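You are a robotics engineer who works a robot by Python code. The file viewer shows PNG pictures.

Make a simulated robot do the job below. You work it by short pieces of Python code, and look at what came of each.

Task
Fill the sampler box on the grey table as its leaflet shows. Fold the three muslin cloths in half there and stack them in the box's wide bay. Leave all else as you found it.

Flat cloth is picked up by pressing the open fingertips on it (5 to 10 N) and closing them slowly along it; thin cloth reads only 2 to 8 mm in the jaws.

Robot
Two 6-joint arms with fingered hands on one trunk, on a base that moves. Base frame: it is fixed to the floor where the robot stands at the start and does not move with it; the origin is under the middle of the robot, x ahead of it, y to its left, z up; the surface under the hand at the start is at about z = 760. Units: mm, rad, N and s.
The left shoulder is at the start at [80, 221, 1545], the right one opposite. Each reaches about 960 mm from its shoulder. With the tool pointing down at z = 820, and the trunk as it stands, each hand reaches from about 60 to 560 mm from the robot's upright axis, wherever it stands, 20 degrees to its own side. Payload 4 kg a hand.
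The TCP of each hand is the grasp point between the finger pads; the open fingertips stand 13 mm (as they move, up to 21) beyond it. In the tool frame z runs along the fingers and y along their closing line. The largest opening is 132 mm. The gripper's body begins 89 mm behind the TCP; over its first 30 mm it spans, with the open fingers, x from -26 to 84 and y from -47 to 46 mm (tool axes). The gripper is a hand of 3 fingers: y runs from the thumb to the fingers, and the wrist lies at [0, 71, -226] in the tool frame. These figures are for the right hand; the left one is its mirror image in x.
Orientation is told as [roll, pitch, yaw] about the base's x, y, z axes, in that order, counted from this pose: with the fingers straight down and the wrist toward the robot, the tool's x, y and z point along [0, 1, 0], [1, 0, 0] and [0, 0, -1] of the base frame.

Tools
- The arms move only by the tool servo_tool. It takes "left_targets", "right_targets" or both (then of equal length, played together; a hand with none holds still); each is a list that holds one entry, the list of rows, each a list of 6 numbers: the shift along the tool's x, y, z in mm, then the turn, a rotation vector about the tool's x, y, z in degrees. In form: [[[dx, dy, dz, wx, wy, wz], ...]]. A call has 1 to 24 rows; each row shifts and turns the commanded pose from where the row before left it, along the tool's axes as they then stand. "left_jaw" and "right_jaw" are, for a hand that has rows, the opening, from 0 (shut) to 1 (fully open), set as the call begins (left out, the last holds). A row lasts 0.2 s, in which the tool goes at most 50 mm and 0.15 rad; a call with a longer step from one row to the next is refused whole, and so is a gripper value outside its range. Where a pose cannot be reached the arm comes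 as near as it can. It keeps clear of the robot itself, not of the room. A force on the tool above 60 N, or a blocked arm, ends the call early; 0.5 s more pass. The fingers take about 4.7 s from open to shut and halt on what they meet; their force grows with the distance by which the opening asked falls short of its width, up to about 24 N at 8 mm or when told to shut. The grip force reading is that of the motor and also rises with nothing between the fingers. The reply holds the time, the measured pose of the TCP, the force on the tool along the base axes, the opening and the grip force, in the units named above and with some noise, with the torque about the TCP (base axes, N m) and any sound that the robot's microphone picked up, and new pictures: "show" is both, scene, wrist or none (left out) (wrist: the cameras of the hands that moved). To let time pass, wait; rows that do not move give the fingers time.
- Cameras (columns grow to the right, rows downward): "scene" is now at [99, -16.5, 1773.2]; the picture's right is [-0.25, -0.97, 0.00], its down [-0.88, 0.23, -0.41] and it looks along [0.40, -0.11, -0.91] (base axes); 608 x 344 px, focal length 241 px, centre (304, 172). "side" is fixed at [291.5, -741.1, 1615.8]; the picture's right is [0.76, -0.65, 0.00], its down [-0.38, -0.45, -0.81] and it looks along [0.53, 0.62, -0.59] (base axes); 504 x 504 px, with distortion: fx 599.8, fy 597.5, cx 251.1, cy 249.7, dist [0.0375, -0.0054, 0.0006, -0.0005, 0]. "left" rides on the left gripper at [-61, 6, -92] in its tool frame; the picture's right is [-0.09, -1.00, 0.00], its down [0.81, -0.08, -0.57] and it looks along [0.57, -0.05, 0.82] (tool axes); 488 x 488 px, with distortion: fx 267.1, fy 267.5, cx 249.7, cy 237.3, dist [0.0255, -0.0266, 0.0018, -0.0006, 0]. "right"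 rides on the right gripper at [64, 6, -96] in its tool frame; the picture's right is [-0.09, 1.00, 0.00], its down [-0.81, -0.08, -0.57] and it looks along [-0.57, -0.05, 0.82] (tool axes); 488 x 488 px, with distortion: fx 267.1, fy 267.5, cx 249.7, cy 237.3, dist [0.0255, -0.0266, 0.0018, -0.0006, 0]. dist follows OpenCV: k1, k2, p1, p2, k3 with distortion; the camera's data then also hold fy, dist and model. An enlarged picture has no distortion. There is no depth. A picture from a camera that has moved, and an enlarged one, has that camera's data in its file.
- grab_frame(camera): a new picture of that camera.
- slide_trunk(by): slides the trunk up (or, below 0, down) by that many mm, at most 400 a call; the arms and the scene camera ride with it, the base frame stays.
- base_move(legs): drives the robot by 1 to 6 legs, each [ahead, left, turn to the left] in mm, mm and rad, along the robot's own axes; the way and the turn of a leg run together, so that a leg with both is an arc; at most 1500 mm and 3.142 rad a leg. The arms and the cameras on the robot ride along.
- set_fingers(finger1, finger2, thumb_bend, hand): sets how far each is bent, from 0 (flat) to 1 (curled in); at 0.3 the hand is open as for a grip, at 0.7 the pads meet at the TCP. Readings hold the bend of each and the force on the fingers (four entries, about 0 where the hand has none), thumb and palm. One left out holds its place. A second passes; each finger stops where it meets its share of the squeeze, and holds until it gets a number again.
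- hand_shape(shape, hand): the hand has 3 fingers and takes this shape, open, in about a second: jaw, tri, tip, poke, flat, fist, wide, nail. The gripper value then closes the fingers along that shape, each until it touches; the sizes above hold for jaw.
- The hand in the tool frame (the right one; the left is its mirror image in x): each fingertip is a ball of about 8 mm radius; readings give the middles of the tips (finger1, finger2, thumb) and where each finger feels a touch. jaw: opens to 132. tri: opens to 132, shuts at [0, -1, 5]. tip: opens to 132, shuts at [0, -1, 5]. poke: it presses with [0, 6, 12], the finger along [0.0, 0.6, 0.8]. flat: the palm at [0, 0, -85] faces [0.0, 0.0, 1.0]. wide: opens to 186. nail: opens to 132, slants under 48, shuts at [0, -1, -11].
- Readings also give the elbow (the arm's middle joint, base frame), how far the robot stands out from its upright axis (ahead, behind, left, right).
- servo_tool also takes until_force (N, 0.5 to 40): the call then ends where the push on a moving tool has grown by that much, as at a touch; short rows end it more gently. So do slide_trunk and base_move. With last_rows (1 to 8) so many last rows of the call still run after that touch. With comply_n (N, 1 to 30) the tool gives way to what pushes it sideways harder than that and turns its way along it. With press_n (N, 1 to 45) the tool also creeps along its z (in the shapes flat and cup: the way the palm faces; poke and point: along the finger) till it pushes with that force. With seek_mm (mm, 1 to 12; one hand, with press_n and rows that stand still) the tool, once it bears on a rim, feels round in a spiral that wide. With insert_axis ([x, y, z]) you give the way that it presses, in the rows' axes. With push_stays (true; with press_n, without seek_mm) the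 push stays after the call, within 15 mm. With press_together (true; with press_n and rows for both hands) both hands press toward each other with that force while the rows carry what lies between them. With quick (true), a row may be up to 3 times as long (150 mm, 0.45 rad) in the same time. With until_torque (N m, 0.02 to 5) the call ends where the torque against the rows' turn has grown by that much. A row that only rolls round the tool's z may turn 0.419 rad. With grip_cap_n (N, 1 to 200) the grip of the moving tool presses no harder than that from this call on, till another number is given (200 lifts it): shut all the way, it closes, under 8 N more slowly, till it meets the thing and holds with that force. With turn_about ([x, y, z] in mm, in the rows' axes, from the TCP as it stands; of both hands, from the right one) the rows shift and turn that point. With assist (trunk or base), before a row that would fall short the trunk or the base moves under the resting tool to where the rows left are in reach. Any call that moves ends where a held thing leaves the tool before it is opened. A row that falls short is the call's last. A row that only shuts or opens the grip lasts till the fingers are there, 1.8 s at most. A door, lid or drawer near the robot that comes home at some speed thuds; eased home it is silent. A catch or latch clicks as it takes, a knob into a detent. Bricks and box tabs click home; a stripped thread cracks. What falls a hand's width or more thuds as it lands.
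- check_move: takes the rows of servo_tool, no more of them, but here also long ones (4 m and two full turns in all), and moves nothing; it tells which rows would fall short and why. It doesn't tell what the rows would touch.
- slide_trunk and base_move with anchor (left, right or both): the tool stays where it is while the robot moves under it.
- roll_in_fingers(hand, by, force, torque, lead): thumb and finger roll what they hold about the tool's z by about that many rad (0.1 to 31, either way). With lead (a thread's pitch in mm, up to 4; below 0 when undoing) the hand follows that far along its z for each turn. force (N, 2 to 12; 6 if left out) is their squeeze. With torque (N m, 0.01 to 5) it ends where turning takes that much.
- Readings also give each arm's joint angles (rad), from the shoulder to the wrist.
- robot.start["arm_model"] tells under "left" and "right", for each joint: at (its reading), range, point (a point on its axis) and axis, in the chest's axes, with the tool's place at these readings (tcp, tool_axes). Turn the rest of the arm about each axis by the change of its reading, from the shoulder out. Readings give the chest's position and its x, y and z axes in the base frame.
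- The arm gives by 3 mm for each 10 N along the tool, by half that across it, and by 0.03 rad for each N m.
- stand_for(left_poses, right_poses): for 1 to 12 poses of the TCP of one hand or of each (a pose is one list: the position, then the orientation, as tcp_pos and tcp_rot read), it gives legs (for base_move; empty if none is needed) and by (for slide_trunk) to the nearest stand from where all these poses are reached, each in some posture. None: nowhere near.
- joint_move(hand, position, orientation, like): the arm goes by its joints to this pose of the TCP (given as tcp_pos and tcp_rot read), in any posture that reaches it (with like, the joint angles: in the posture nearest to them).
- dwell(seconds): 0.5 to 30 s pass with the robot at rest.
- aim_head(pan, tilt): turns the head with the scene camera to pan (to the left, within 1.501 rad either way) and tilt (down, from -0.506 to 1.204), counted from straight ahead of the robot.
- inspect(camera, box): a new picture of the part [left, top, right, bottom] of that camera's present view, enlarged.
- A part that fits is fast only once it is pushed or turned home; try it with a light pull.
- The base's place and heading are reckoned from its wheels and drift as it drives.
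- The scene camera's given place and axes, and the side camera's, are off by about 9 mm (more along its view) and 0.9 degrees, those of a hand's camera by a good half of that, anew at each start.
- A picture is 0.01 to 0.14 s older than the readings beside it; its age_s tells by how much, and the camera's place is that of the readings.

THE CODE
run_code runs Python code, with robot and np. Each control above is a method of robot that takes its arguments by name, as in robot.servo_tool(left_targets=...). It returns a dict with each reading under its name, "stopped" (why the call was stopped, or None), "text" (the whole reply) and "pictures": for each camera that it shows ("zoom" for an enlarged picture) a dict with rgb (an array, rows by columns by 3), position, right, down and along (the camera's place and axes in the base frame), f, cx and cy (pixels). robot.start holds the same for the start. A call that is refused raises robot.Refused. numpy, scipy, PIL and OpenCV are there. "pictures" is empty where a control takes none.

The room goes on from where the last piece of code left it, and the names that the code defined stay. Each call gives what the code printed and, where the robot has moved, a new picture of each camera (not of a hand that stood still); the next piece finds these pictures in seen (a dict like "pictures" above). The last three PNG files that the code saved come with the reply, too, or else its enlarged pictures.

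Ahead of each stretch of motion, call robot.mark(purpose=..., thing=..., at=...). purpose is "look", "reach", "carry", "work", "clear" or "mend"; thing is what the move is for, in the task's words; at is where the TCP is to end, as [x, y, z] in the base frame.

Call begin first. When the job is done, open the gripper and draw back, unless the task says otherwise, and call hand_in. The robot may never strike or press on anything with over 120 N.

Request:
begin()

```text
The code runs in /workdir/runs/start0.
time_s: 0.0
left_tcp_pos: [599.1, 205.4, 907.1]
left_tcp_rot: [0.002, 0.0, 0.002]
left_ft_force: [0.0, 0.0, 0.0]
left_wrist_torque: [0.0, 0.0, 0.0]
left_gripper_width: 131.9
left_grip_force: 0.0
left_shape: jaw
left_bend: [0.3, 0.3, 0.3]
left_finger forces: [0.0, 0.0, 0.0, 0.0, 0.0, 0.0]
left_fingertips: [[-12.3, 73.8, 4.6], [11.8, 73.8, 4.6], [-0.1, -74.9, 3.9]]
left_joint angles: [-0.026, 0.738, 0.0, 0.466, 0.017, -1.899, 0.028]
left_elbow: [360.0, 213.0, 1293.0]
right_tcp_pos: [522.5, -185.1, 867.4]
right_tcp_rot: [0.0, 0.002, 0.0]
right_ft_force: [0.0, 0.0, 0.0]
right_wrist_torque: [0.0, 0.0, 0.0]
right_gripper_width: 131.9
right_grip_force: 0.1
right_shape: jaw
right_bend: [0.3, 0.3, 0.3]
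right_finger forces: [0.0, 0.1, 0.0, 0.0, 0.1, 0.0]
right_fingertips: [[12.5, 73.4, 4.8], [-12.4, 74.0, 5.3], [-0.6, -75.3, 4.0]]
right_joint angles: [-0.07, 0.429, 0.0, 0.883, 0.049, -2.005, 0.073]
right_elbow: [270.0, -208.0, 1219.0]
trunk travel left (down, up): [-797.0, 43.0]
robot x, y, heading: [2.2, -0.9, -0.003]
stands out: [720.0, 290.0, 290.0, 300.0]
chest position: [5.1, 0.1, 1544.6]
chest axes: [[1.0, 0.0, -0.0033], [0.0, 1.0, 0.0], [0.0033, 0.0, 1.0]]
head pan, tilt: [-0.258, 1.145]
at 0 s; pictures: scene, right, left, side
```

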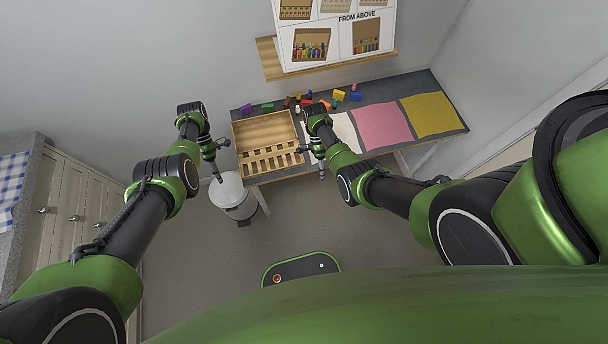

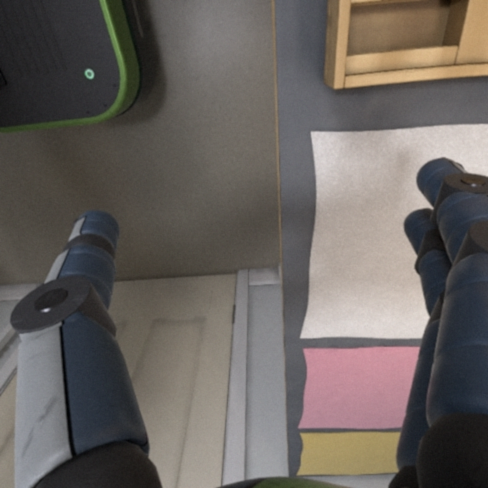

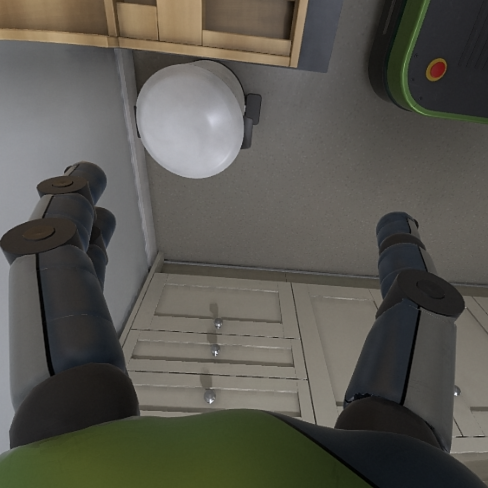

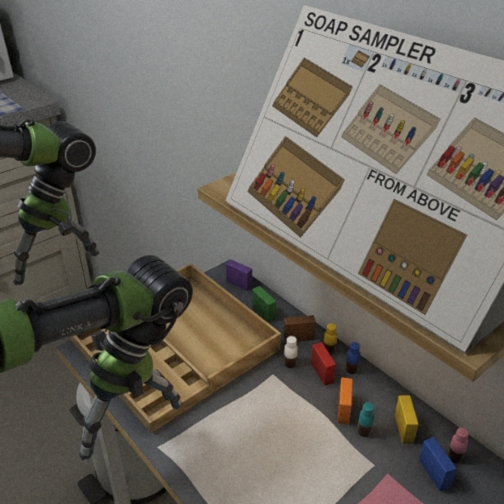

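```python
from PIL import Image
import json
def save(p,name):
    Image.fromarray(np.asarray(p['rgb']).astype(np.uint8)).save(name)
print(robot.start.keys())
print({k:v for k,v in robot.start['pictures']['side'].items() if k!='rgb'})
r=robot.inspect(camera='side',box=[225,0,504,280]); z1=r['pictures']['zoom']; save(z1,'a.png'); print(r['text'])
r=robot.inspect(camera='side',box=[340,160,490,320]); z2=r['pictures']['zoom']; save(z2,'b.png')
r=robot.inspect(camera='scene',box=[220,60,480,210]); z3=r['pictures']['zoom']; save(z3,'c.png')
print(z3['rgb'].shape, {k:v for k,v in z3.items() if k!='rgb'})
```

```text
dict_keys(['stopped', 'text', 'time_s', 'left_tcp_pos', 'left_tcp_rot', 'left_ft_force', 'left_wrist_torque', 'left_gripper_width', 'left_grip_force', 'left_shape', 'left_bend', 'left_finger forces', 'left_fingertips', 'left_joint angles', 'left_elbow', 'right_tcp_pos', 'right_tcp_rot', 'right_ft_force', 'right_wrist_torque', 'right_gripper_width', 'right_grip_force', 'right_shape', 'right_bend', 'right_finger forces', 'right_fingertips', 'right_joint angles', 'right_elbow', 'trunk travel left (down, up)', 'robot x, y, heading', 'stands out', 'chest position', 'chest axes', 'head pan, tilt', 'pictures', 'arm_model'])
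{'position': array([ 291.5, -741.1, 1615.8]), 'right': array([ 0.7606, -0.6492,  0.    ]), 'down': array([-0.3803, -0.4456, -0.8104]), 'along': array([ 0.5261,  0.6164, -0.5859]), 'f': 599.8, 'cx': 251.1, 'cy': 249.7, 'fy': 597.5, 'dist': array([ 0.0375, -0.0054,  0.0006, -0.0005,  0.    ]), 'model': 'radial', 'age_s': 0.095}
1.80 times; it has an f, cx and cy of its own
(344, 608, 3) {'position': array([  99. ,  -16.5, 1773.2]), 'right': array([-2.547e-01, -9.670e-01,  9.000e-04]), 'down': array([-0.8818,  0.2319, -0.4106]), 'along': array([ 0.3969, -0.1054, -0.9118]), 'f': 552.7, 'cx': 198.5, 'cy': 256.9, 'age_s': 0.046}
at 0 s; pictures: a.png, b.png, c.png
```

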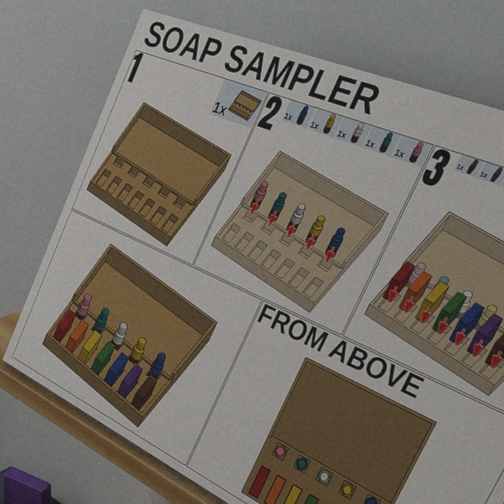

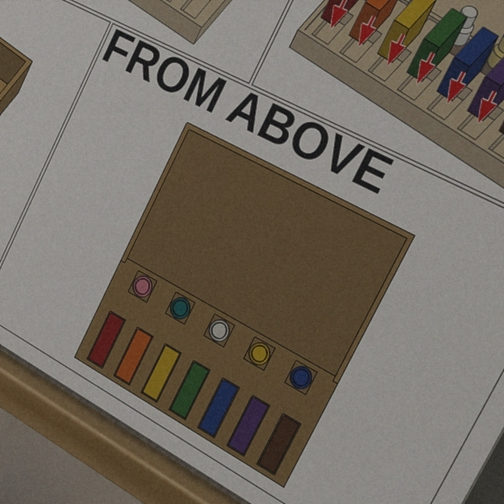

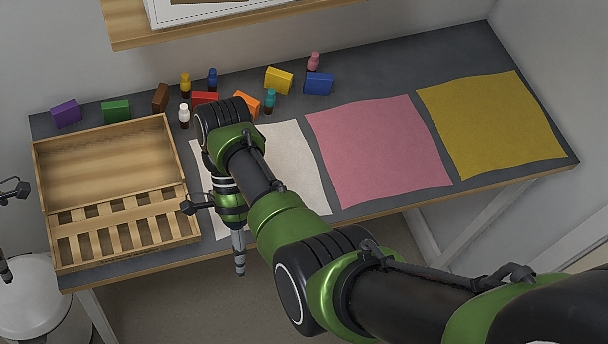

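```python
def zoom(cam,box,name=None):
    r=robot.inspect(camera=cam,box=box); z=r['pictures']['zoom']
    if name: save(z,name)
    return z
za=zoom('side',[340,45,470,175],'a.png')
zb=zoom('side',[270,290,400,420],'b.png')
zc=zoom('side',[375,360,504,490],'c.png')
print(json.dumps(robot.start['arm_model'],default=lambda o:o.tolist()))
```

```text
{"left": {"at": [-0.02688, 0.73827, 0.0, 0.46635, 0.01763, -1.89892, 0.02827], "range": [[-1.8675, 1.8675], [-1.15192, 2.16421], [0.0, 0.0], [0.03491, 2.56563], [-2.86234, 2.86234], [-2.00713, 2.00713], [-3.00197, 3.00197]], "point": [[74.6, 220.8, 104.0], [74.9, 220.8, 0.4], [150.9, 218.7, -82.6], [356.1, 213.3, -250.5], [444.9, 210.9, -324.8], [662.2, 205.1, -407.4], [617.6, 205.1, -461.3]], "axis": [[-0.0033, 0.0, 1.0], [-0.0268, -0.9996, -0.0001], [0.0, 0.0, 0.0], [-0.0268, -0.9996, -0.0001], [-0.9345, 0.025, 0.355], [-0.0205, -0.9997, 0.0164], [0.6374, -0.0005, 0.7705]], "slides": [false, false, false, false, false, false, false], "tcp": [593.1, 205.4, -633.5], "tool_axes": [[-0.0012, 1.0, 0.0016], [1.0, 0.0012, 0.007], [0.007, 0.0016, -1.0]]}, "right": {"at": [-0.06964, 0.42848, 0.0, 0.88261, 0.04957, -2.00573, 0.074], "range": [[-1.8675, 1.8675], [-1.15192, 2.16421], [0.0, 0.0], [0.03491, 2.56563], [-2.86234, 2.86234], [-2.00713, 2.00713], [-3.00197, 3.00197]], "point": [[74.6, -220.9, 104.0], [74.9, -220.9, 0.4], [121.9, -217.6, -101.8], [265.8, -207.7, -324.3], [361.9, -201.0, -388.8], [586.3, -185.3, -447.7], [541.6, -185.3, -501.6]], "axis": [[0.0033, 0.0, -1.0], [0.0695, -0.9976, 0.0002], [0.0, 0.0, 0.0], [0.0695, -0.9976, 0.0002], [0.965, 0.0672, -0.2535], [0.0569, -0.9972, -0.0478], [-0.6388, 0.0004, -0.7694]], "slides": [false, false, false, false, false, false, false], "tcp": [516.7, -185.2, -673.7], "tool_axes":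 [[0.0, 1.0, 0.0006], [1.0, 0.0, 0.0052], [0.0052, 0.0006, -1.0]]}}
at 0 s; pictures: a.png, b.png, c.png
```

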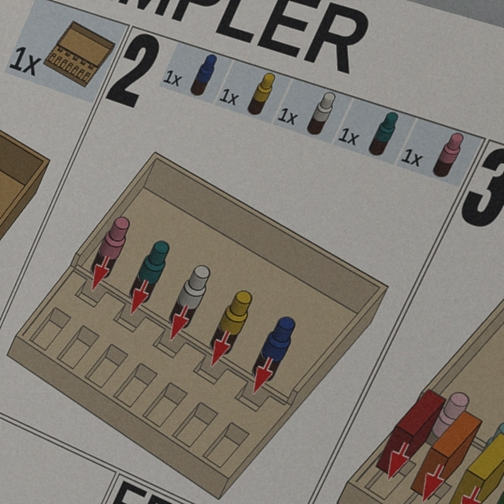

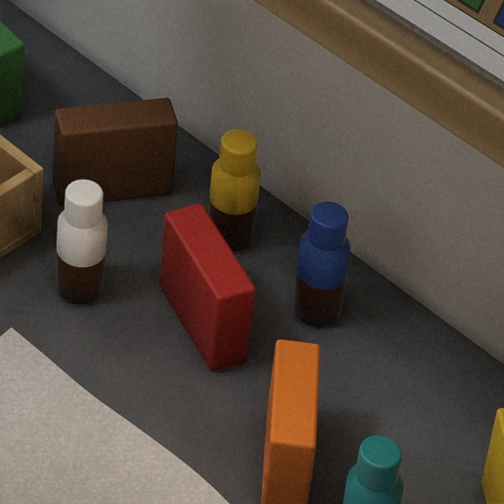

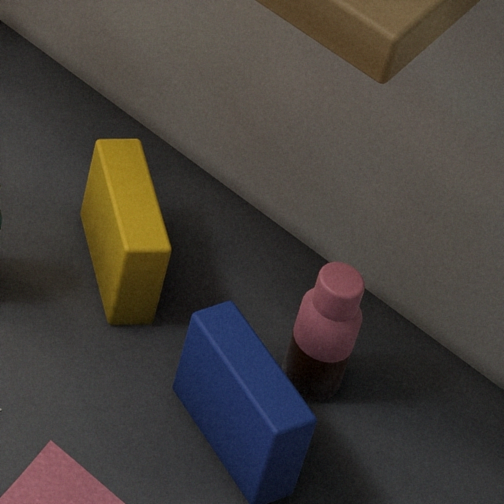

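```python
import cv2
np.set_printoptions(precision=1,suppress=True,linewidth=150)
def ray(p,u,v):
    fx=p['f']; fy=p.get('fy',fx)
    if 'dist' in p and p['dist'] is not None:
        K=np.array([[fx,0,p['cx']],[0,fy,p['cy']],[0,0,1.]])
        x,y=cv2.undistortPoints(np.array([[[u,v]]],float),K,np.array(p['dist'],float))[0,0]
    else:
        x=(u-p['cx'])/fx; y=(v-p['cy'])/fy
    d=x*np.array(p['right'])+y*np.array(p['down'])+np.array(p['along'])
    return np.array(p['position'],float), d/np.linalg.norm(d)
def onz(p,u,v,z):
    o,d=ray(p,u,v); return o+d*(z-o[2])/d[2]
def proj(p,P):
    P=np.atleast_2d(np.array(P,float)); q=P-np.array(p['position'])
    c=np.stack([q@np.array(p['right']),q@np.array(p['down']),q@np.array(p['along'])],1)
    fx=p['f']; fy=p.get('fy',fx)
    x=c[:,0]/c[:,2]; y=c[:,1]/c[:,2]
    if 'dist' in p and p['dist'] is not None:
        k1,k2,p1,p2,k3=p['dist']; r2=x*x+y*y; s=1+k1*r2+k2*r2*r2+k3*r2**3
        x,y=x*s+2*p1*x*y+p2*(r2+2*x*x), y*s+p1*(r2+2*y*y)+2*p2*x*y
    return np.stack([fx*x+p['cx'],fy*y+p['cy']],1)
def tri(*obs):
    A=np.zeros((3,3));b=np.zeros(3);rs=[]
    for p,u,v in obs:
        o,d=ray(p,u,v); M=np.eye(3)-np.outer(d,d); A+=M;b+=M@o; rs.append((o,M))
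    X=np.linalg.solve(A,b)
    return X,[round(float(np.linalg.norm(M@(X-o))),1) for o,M in rs]
S0=robot.start['pictures']
def up(p,name,k=2,crop=None):
    im=Image.fromarray(np.asarray(p['rgb']).astype(np.uint8))
    if crop: im=im.crop(crop)
    im.resize((im.width*k,im.height*k),Image.LANCZOS).save(name)
s1=zoom('scene',[225,95,345,195]); up(s1,'a.png')
s2=zoom('scene',[270,70,380,132]); up(s2,'b.png')
s3=zoom('side',[50,235,290,475]); up(s3,'c.png')
print(s1['rgb'].shape,s2['rgb'].shape,s3['rgb'].shape)
```

```text
(344, 608, 3) (344, 608, 3) (504, 504, 3)
at 0 s; pictures: a.png, b.png, c.png
```

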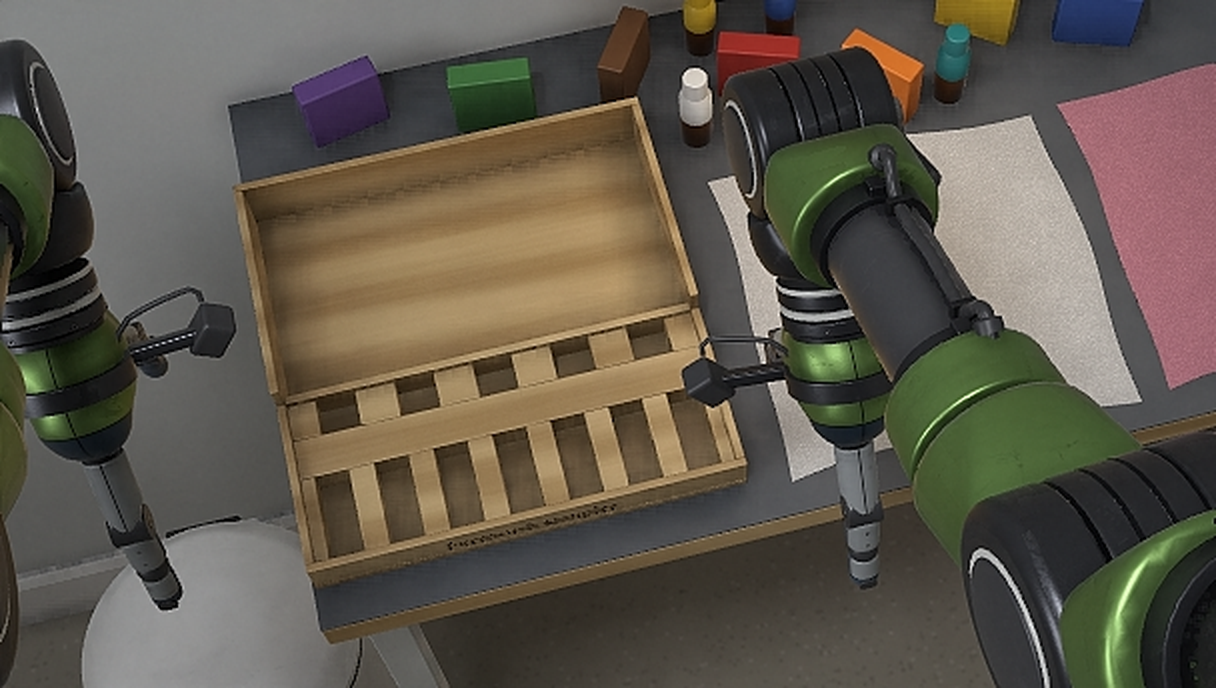

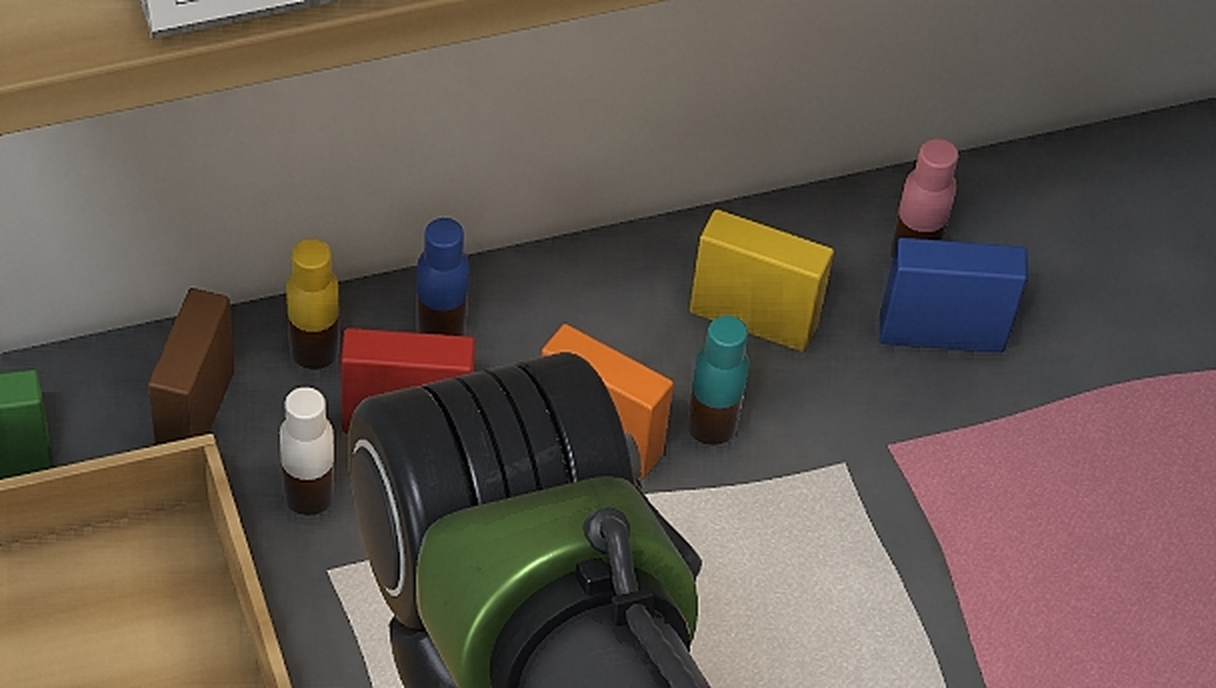

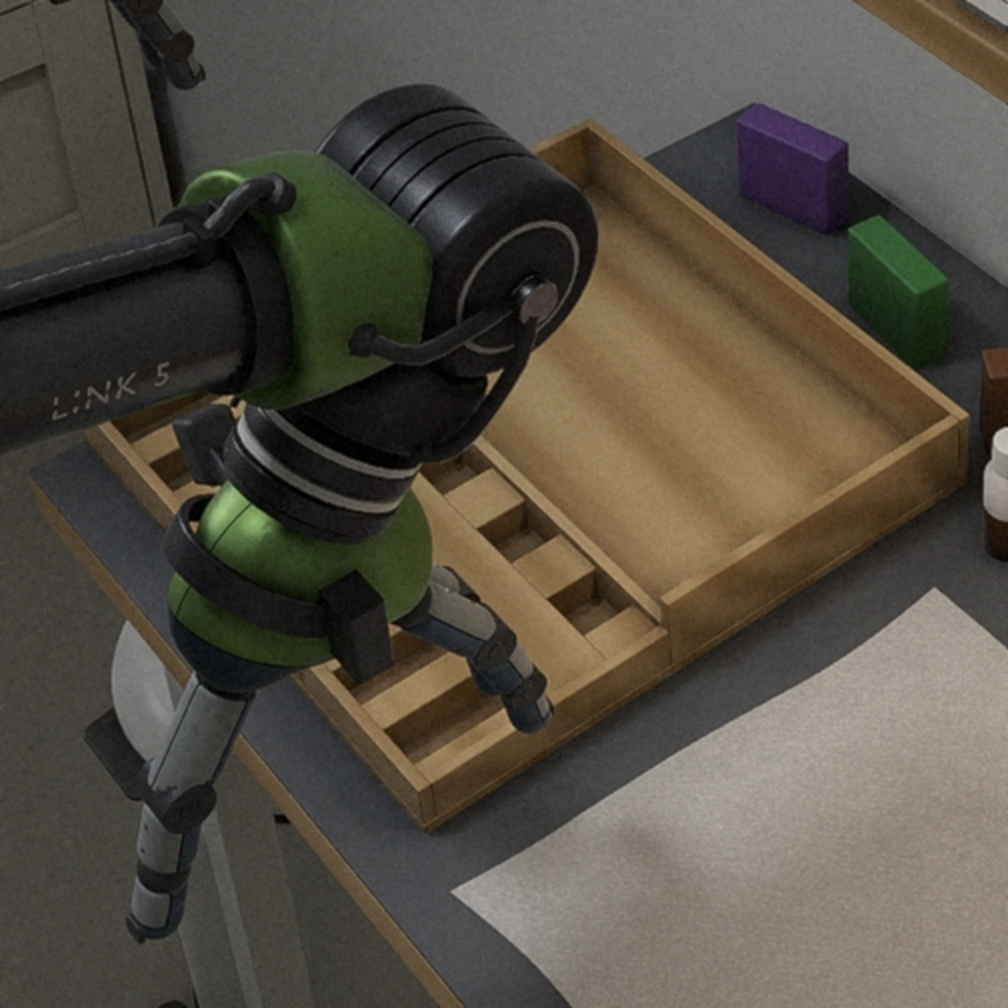

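```python
def h(p,u,v,k=2): return (p,(u+.5)/k-.5,(v+.5)/k-.5)
R0=S0['right'];L0=S0['left'];SC=S0['scene'];SD=S0['side']
pts={
'box FR top':[h(s1,637,98),h(s3,968,414)],
'box FL top':[h(s1,234,187),h(s3,588,120)],
'box NR top':[h(s1,746,459),h(s3,428,790)],
'box NR bot':[h(s1,745,481),h(s3,428,830)],
'box NR bot R':[h(s1,745,481),(R0,333,90)],
'white FL':[h(s1,708,182),h(s3,935,588)],
'white NL':[h(s1,793,480),h(s3,451,891)],
'white NL R':[h(s1,793,480),(R0,311,131)],
'white NL R2':[h(s3,451,891),(R0,311,131)],
'white NR R':[h(s1,1141,401),(R0,301,338)],
'table NL':[h(s1,326,633),h(s3,31,470)],
'table NL L':[h(s1,326,633),(L0,329,72)],
'white bottle':[h(s2,305,401),(zb,84,191)],
'yellow bottle':[h(s2,311,251),(zb,238,141)],
'blue bottle':[h(s2,444,231),(zb,329,214)],
'teal bottle':[h(s2,727,329),(zb,380,450)],
'pink bottle':[h(s2,938,152),(zc,341,277)],
'shelf R':[(z3,367,-2),(zc,387,37)],
'shelf L':[(z3,113,43),(SD,197,189)],
}
for k,v in pts.items(): print(k,*tri(*v))
for nm,(u,v) in dict(tableFR=(486,20),tableNR=(580,163),tableFL=(29,115),pinkFL=(305,114),pinkFR=(407,95),pinkNR=(452,185),pinkNL=(341,209),yFL=(417,90),yFR=(514,71),yNR=(566,163),yNL=(462,180)).items():
    print(nm,onz(z3,u,v,760))
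s4=zoom('scene',[240,0,420,100]); up(s4,'a.png')
s5=zoom('scene',[335,75,480,165]); up(s5,'b.png')
```

```text
box FR top [ 872.2 -143.4  812.6] [5.0, 5.0]
box FL top [870.3 148.7 811.6] [5.8, 5.8]
box NR top [ 578.8 -146.7  794.2] [4.4, 4.4]
box NR bot [ 576.2 -145.2  768.7] [5.2, 5.2]
box NR bot R [ 591.8 -152.9  723.6] [1.5, 1.5]
white FL [ 818.7 -181.9  768.7] [4.5, 4.5]
white NL [ 567.3 -176.4  770.5] [4.7, 4.7]
white NL R [ 571.6 -178.9  748.4] [1.5, 1.5]
white NL R2 [ 570.1 -172.8  768. ] [2.8, 2.8]
white NR R [ 566.2 -430.3  755.6] [0.1, 0.1]
table NL [543.1 146.  767.5] [8.2, 8.2]
table NL L [540.9 149.7 751.4] [2.8, 2.8]
white bottle [ 861.  -184.4  835. ] [4.3, 4.3]
yellow bottle [ 942.2 -207.9  835.1] [3.7, 3.7]
blue bottle [ 938.6 -269.6  834.8] [3.8, 3.8]
teal bottle [ 850.2 -376.5  835.7] [3.2, 3.2]
pink bottle [ 923.7 -502.8  836.3] [2.9, 2.9]
shelf R [ 835.4 -526.3 1055.1] [3.6, 3.6]
shelf L [ 762.3  -55.2 1134.3] [2.5, 2.5]
tableFR [ 984.1 -991.8  760. ]
tableNR [ 545.6 -994.6  760. ]
tableFL [980.  148.8 760. ]
pinkFL [ 823.3 -458.9  760. ]
pinkFR [ 815.  -705.6  760. ]
pinkNR [ 565.2 -700.4  760. ]
pinkNL [ 570.5 -450.   760. ]
yFL [ 822.7 -734.1  760. ]
yFR [ 817.2 -980.2  760. ]
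yNR [ 553.4 -965.1  760. ]
yNL [ 571.3 -726.6  760. ]
at 0 s; pictures: a.png, b.png
```

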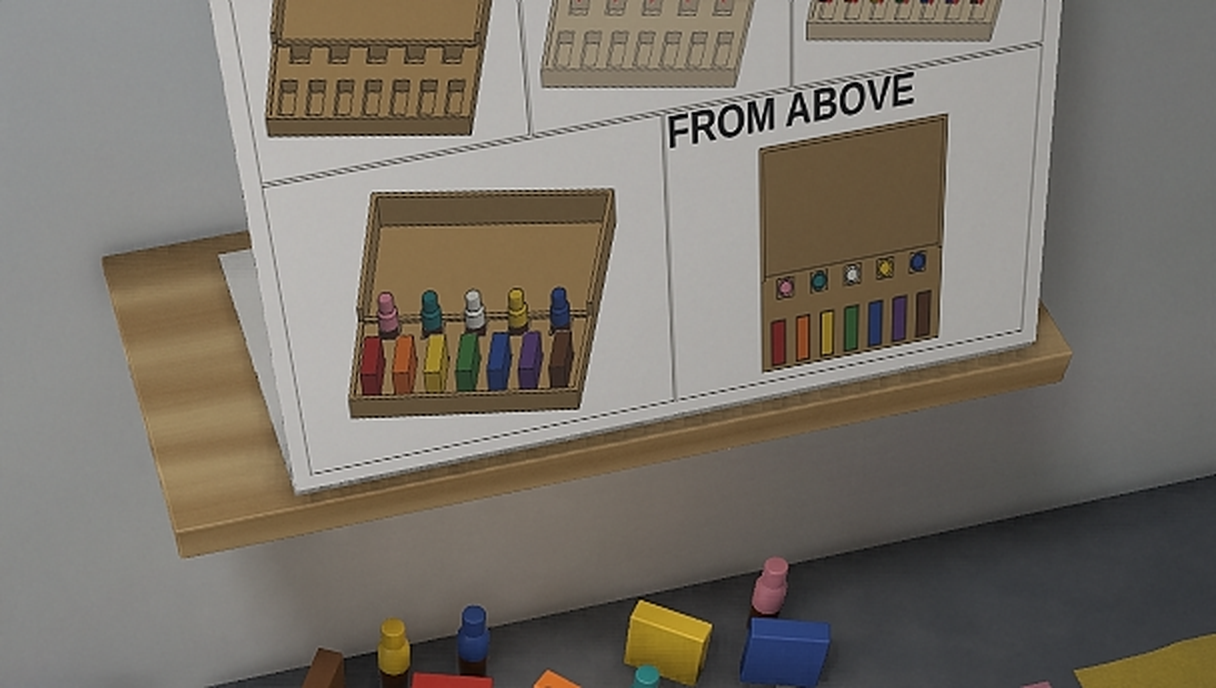

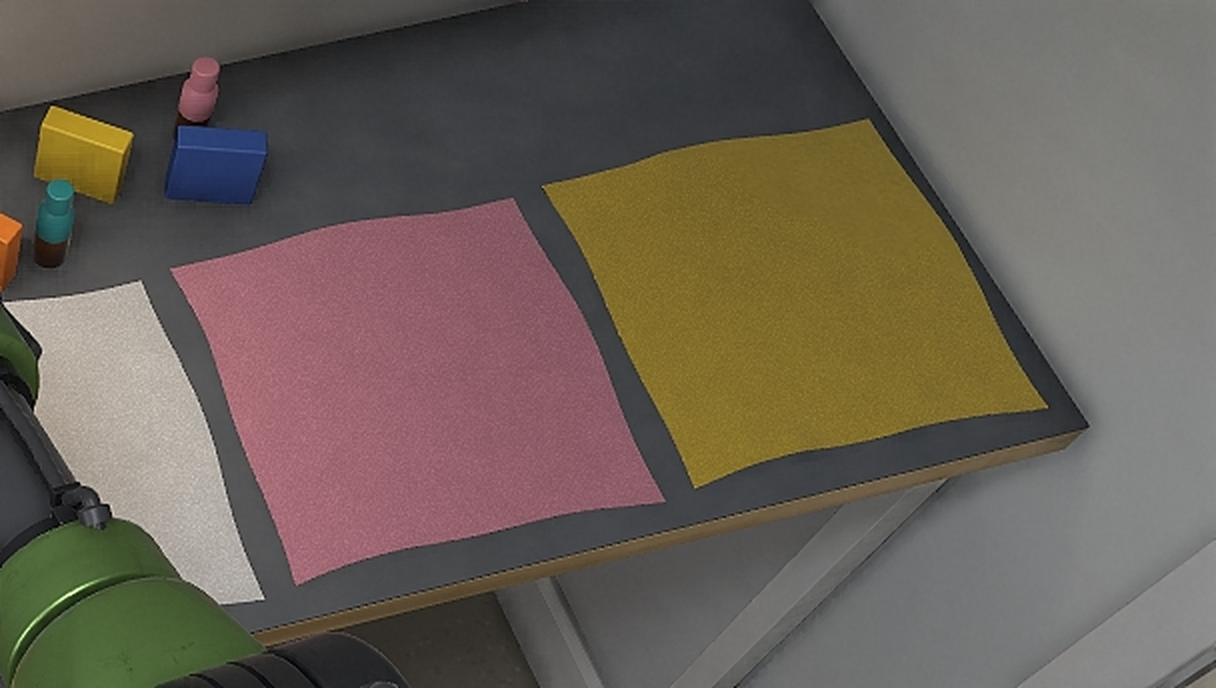

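```python
s6=zoom('side',[180,160,280,260]); up(s6,'a.png')
s7=zoom('side',[404,300,504,400]); up(s7,'b.png')
s8=zoom('side',[270,290,490,504]); up(s8,'c.png')
print(s8['rgb'].shape)
```

```text
(504, 504, 3)
at 0 s; pictures: a.png, b.png, c.png
```

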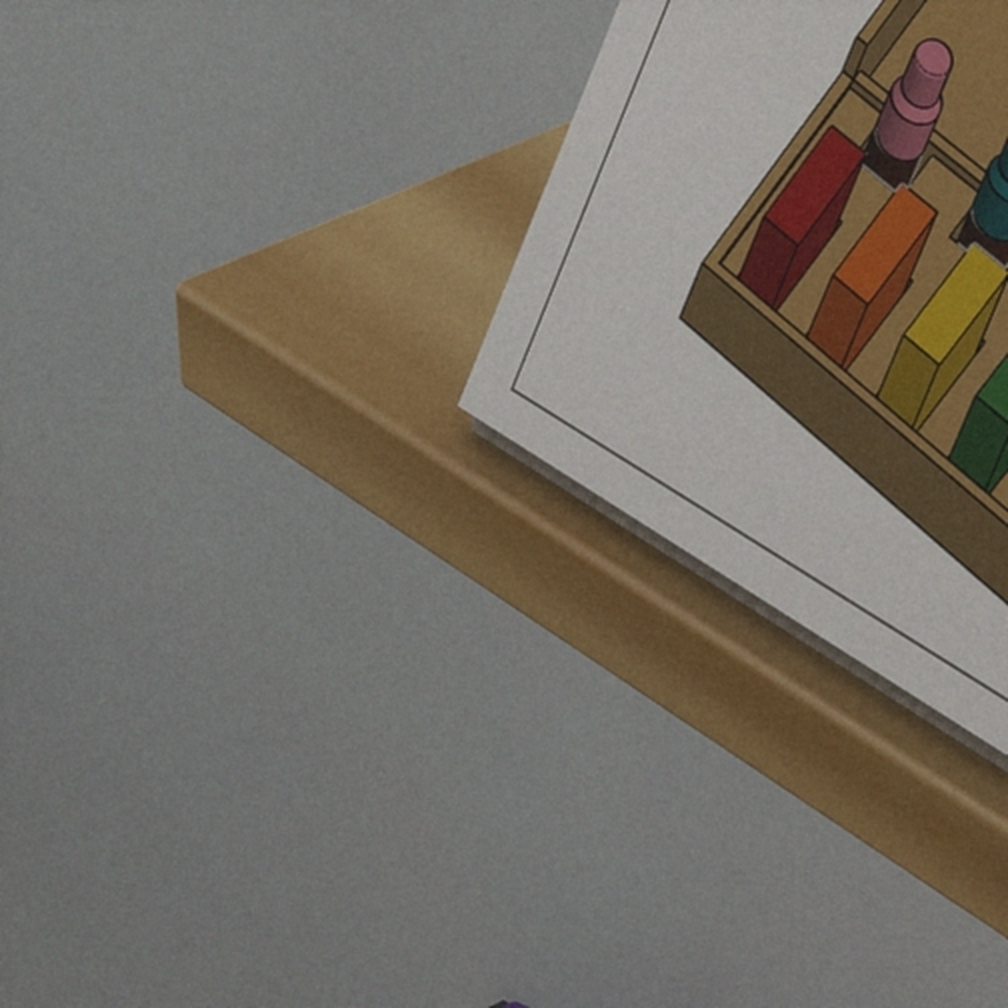

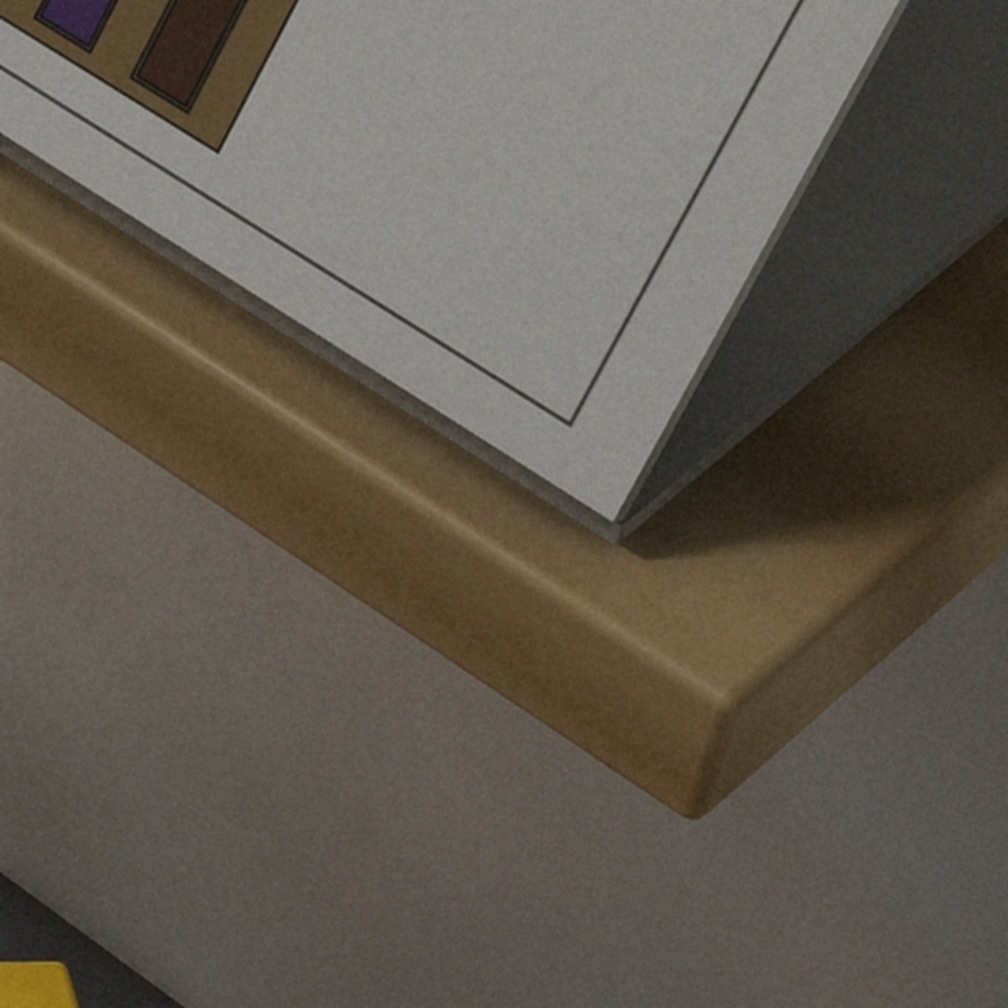

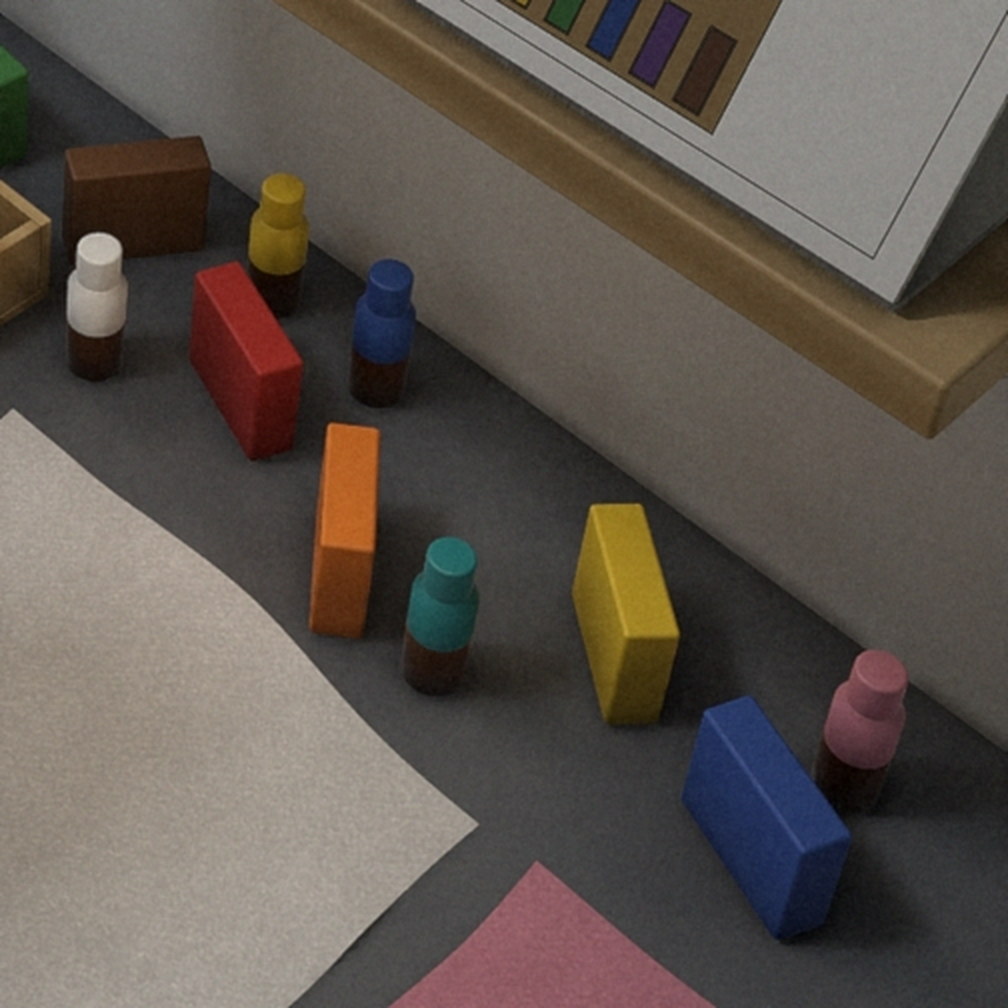

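```python
pts={
'shelf L top':[h(s4,176,532),h(s6,177,290)],
'shelf L bot':[h(s4,182,558),h(s6,182,385)],
'shelf R top':[h(s4,1072,352),h(s7,724,705)],
'shelf R bot':[h(s4,1062,381),h(s7,696,820)],
'leaflet BL':[h(s4,296,490),h(s6,459,406)],
'leaflet BR':[h(s4,1036,341),h(s7,617,520)],
'yel s1':[h(s2,716,211),h(s8,641,505)],
'yel s2':[h(s2,700,239),h(s8,592,506)],
'yel s3':[h(s2,819,279),h(s8,625,638)],
'yel s4':[h(s2,833,249),h(s8,678,636)],
'yel bot':[h(s2,804,349),h(s8,607,722)],
'blu s1':[h(s2,900,239),h(s8,751,698)],
'blu s2':[h(s2,896,269),h(s8,706,712)],
'blu s3':[h(s2,1026,277),h(s8,803,852)],
'blu s4':[h(s2,1026,248),h(s8,850,833)],
'blu bot':[h(s2,1004,351),h(s8,780,938)],
'red s1':[h(s2,345,329),h(s8,238,263)],
'red s2':[h(s2,343,360),h(s8,197,274)],
'red s4':[h(s2,474,337),h(s8,302,363)],
'or s1':[h(s2,565,324),h(s8,379,429)],
'or s4':[h(s2,673,381),h(s8,374,552)],
'or s3':[h(s2,655,408),h(s8,321,546)],
'br 1':[h(s2,191,289),h(s8,203,137)],
'br 2':[h(s2,230,295),h(s8,209,165)],
'br 3':[h(s2,188,392),h(s8,70,180)],
'br 4':[h(s2,150,383),h(s8,66,151)],
'pur 1':[h(s1,293,86),h(s3,760,103)],
'pur 2':[h(s1,302,104),h(s3,738,119)],
'pur 3':[h(s1,378,75),h(s3,828,161)],
'pur 4':[h(s1,369,57),h(s3,848,144)],
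'gr 1':[h(s1,447,66),h(s3,882,215)],
'gr 2':[h(s1,448,86),h(s3,849,229)],
'gr 3':[h(s1,529,78),h(s3,916,293)],
'gr 4':[h(s1,527,58),h(s3,948,277)],
'white FR':[h(s2,846,463),h(s8,479,824)],
'pink FL':[h(s2,888,445),h(s8,537,861)],
}
for k,v in pts.items(): print(k,*tri(*v))
print(onz(s4,106/2,258/2,1070))
```

```text
shelf L top [ 764.8  -52.8 1132.9] [2.5, 2.5]
shelf L bot [ 764.1  -53.3 1115.6] [2.8, 2.8]
shelf R top [ 762.5 -557.9 1135.5] [0.1, 0.1]
shelf R bot [ 762.4 -558.7 1117.5] [0.6, 0.6]
leaflet BL [ 769.7 -119.  1140.1] [2.3, 2.3]
leaflet BR [ 770.5 -537.7 1141.4] [0.7, 0.7]
yel s1 [ 931.3 -399.3  819.9] [3.8, 3.8]
yel s2 [ 918.2 -387.4  818.7] [3.9, 3.9]
yel s3 [ 879.7 -432.4  819.9] [3.1, 3.1]
yel s4 [ 894.3 -444.1  820.5] [3.0, 3.0]
yel bot [ 880.3 -432.7  772.1] [3.4, 3.4]
blu s1 [ 892.3 -476.1  820.2] [3.0, 3.0]
blu s2 [ 877.  -469.1  818.8] [3.0, 3.0]
blu s3 [ 854.3 -523.4  822.2] [2.7, 2.7]
blu s4 [ 870.9 -529.4  822.6] [3.3, 3.3]
blu bot [ 855.2 -524.2  772.3] [3.7, 3.7]
red s1 [ 909.7 -215.1  818.1] [4.2, 4.2]
red s2 [ 891.8 -209.5  819.3] [4.3, 4.3]
red s4 [ 888.5 -270.2  819.8] [3.9, 3.9]
or s1 [ 885.5 -312.3  819.9] [4.1, 4.1]
or s4 [ 841.1 -350.   819.7] [3.5, 3.5]
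or s3 [ 827.  -336.9  822. ] [3.5, 3.5]
br 1 [ 952.1 -152.7  817.5] [5.2, 5.2]
br 2 [ 940.  -168.6  820.8] [4.3, 4.3]
br 3 [ 889.8 -137.3  821.1] [3.8, 3.8]
br 4 [ 901.3 -122.2  819.3] [4.4, 4.4]
pur 1 [942.7  94.6 818. ] [6.0, 6.0]
pur 2 [924.8  90.7 818.4] [6.1, 6.1]
pur 3 [937.7  33.7 817.8] [6.4, 6.4]
pur 4 [954.4  37.2 818.6] [6.1, 6.1]
gr 1 [931.5 -16.1 817.9] [5.3, 5.3]
gr 2 [912.6 -13.5 818. ] [4.7, 4.7]
gr 3 [904.8 -71.3 818.7] [5.1, 5.1]
gr 4 [922.9 -73.6 819.5] [5.6, 5.6]
white FR [ 812.3 -430.2  772. ] [3.9, 3.9]
pink FL [ 816.7 -452.5  772. ] [3.5, 3.5]
[1062.9  -57.9 1070. ]
at 0 s; pictures: none, as the robot has not moved
```

```python
from scipy.spatial.transform import Rotation as Rot, Slerp
from scipy.optimize import least_squares
from PIL import ImageDraw
RB=np.array([[0,1,0],[1,0,0],[0,0,-1.]]).T
def rpy2R(r): return Rot.from_euler('xyz',r).as_matrix()@RB
def R2rpy(R): return Rot.from_matrix(R@RB.T).as_euler('xyz')
AM=robot.start['arm_model']
def rod(a,t):
    K=np.array([[0,-a[2],a[1]],[a[2],0,-a[0]],[-a[1],a[0],0]]); return np.eye(3)+np.sin(t)*K+(1-np.cos(t))*K@K
ARM={}
for hd in('left','right'):
    m=AM[hd]; ax=np.array(m['axis'],float); n=np.linalg.norm(ax,axis=1); ax[n>0]/=n[n>0,None]
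    U,_,Vt=np.linalg.svd(np.array(m['tool_axes'],float).T)
    ARM[hd]=dict(q0=np.array(m['at']),ax=ax,pt=np.array(m['point'],float),tcp=np.array(m['tcp'],float),R=U@Vt,rng=np.array(m['range']))
JI=[0,1,3,4,5,6]
def fk(hd,q):
    a=ARM[hd]; R=np.eye(3); t=np.zeros(3); P={};A={}
    for i in JI:
        P[i]=R@a['pt'][i]+t; A[i]=R@a['ax'][i]
        Ri=rod(a['ax'][i],q[i]-a['q0'][i]); t=t+R@(a['pt'][i]-Ri@a['pt'][i]); R=R@Ri
    return R@a['tcp']+t,R@a['R'],P,A
def ik(hd,p,R,q):
    q=np.array(q,float).copy()
    for it in range(60):
        x,Rx,P,A=fk(hd,q); e=np.r_[p-x,200*Rot.from_matrix(R@Rx.T).as_rotvec()]
        if np.linalg.norm(e)<0.05: break
        J=np.array([np.r_[np.cross(A[i],x-P[i]),200*A[i]] for i in JI]).T
        dq=np.linalg.solve(J.T@J+25*np.eye(6),J.T@e); m=np.abs(dq).max()
        q[JI]+=dq*min(1,0.35/m)
    return q,np.linalg.norm(e)
def chest(r): return np.array(r['chest position'],float),np.array(r['chest axes'],float).T
st=robot.start
def draw(p,name,pts=(),lines=(),k=2,circ=(),crop=None):
    im=Image.fromarray(np.asarray(p['rgb']).astype(np.uint8)); im=im.resize((im.width*k,im.height*k),Image.LANCZOS); d=ImageDraw.Draw(im)
    f=lambda P:(proj(p,P)+.5)*k-.5
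    for P in pts:
        u,v=f(P)[0]; d.line([u-4,v,u+4,v],fill=(255,0,0)); d.line([u,v-4,u,v+4],fill=(255,0,0))
    for L in lines:
        L=np.array(L,float); LL=np.concatenate([np.linspace(L[i],L[i+1],6) for i in range(len(L)-1)])
        if ((LL-p['position'])@p['along']).min()<10: continue
        d.line([tuple(x) for x in f(LL)],fill=(0,255,255))
    for P,r in circ:
        u,v=f(P)[0]; rr=r*p['f']*k/((np.array(P)-p['position'])@p['along']); d.ellipse([u-rr,v-rr,u+rr,v+rr],outline=(255,255,0))
    if crop: im=im.crop(crop)
    im.save(name)
c0,C0=chest(st)
x,Rx,P,A=fk('right',st['right_joint angles']); W=lambda v:c0+C0@v
print(W(x),W(P[5]),W(P[3]))
pr=np.array(st['right_tcp_pos']);Rr=rpy2R(st['right_tcp_rot'])
tips=[pr+Rr@np.array(t) for t in st['right_fingertips']]
s9=zoom('side',[0,230,250,480])
draw(s9,'a.png',pts=[pr,W(P[5]),W(P[4]),W(P[6]),pr+Rr@[64,6,-96]],circ=[(W(P[5]),45),(W(P[5]),60),(W(P[4]),45),(pr+Rr@[0,0,-110],46)]+[(t,8) for t in tips])
s10=zoom('side',[0,115,175,290])
pl=np.array(st['left_tcp_pos']);Rl=rpy2R(st['left_tcp_rot'])
draw(s10,'b.png',pts=[pl,pl+Rl@[0,71,-226]],circ=[(pl+Rl@[0,71,-226],45),(pl+Rl@[0,0,-110],46)]+[(pl+Rl@np.array(t),8) for t in st['left_fingertips']])
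draw(R0,'c.png',pts=[pr],circ=[(t,8) for t in tips])
```

```text
[ 520.2 -184.9  869.5] [ 590.2 -185.  1095.4] [ 270.  -207.5 1219.5]
at 0 s; pictures: a.png, b.png, c.png
```

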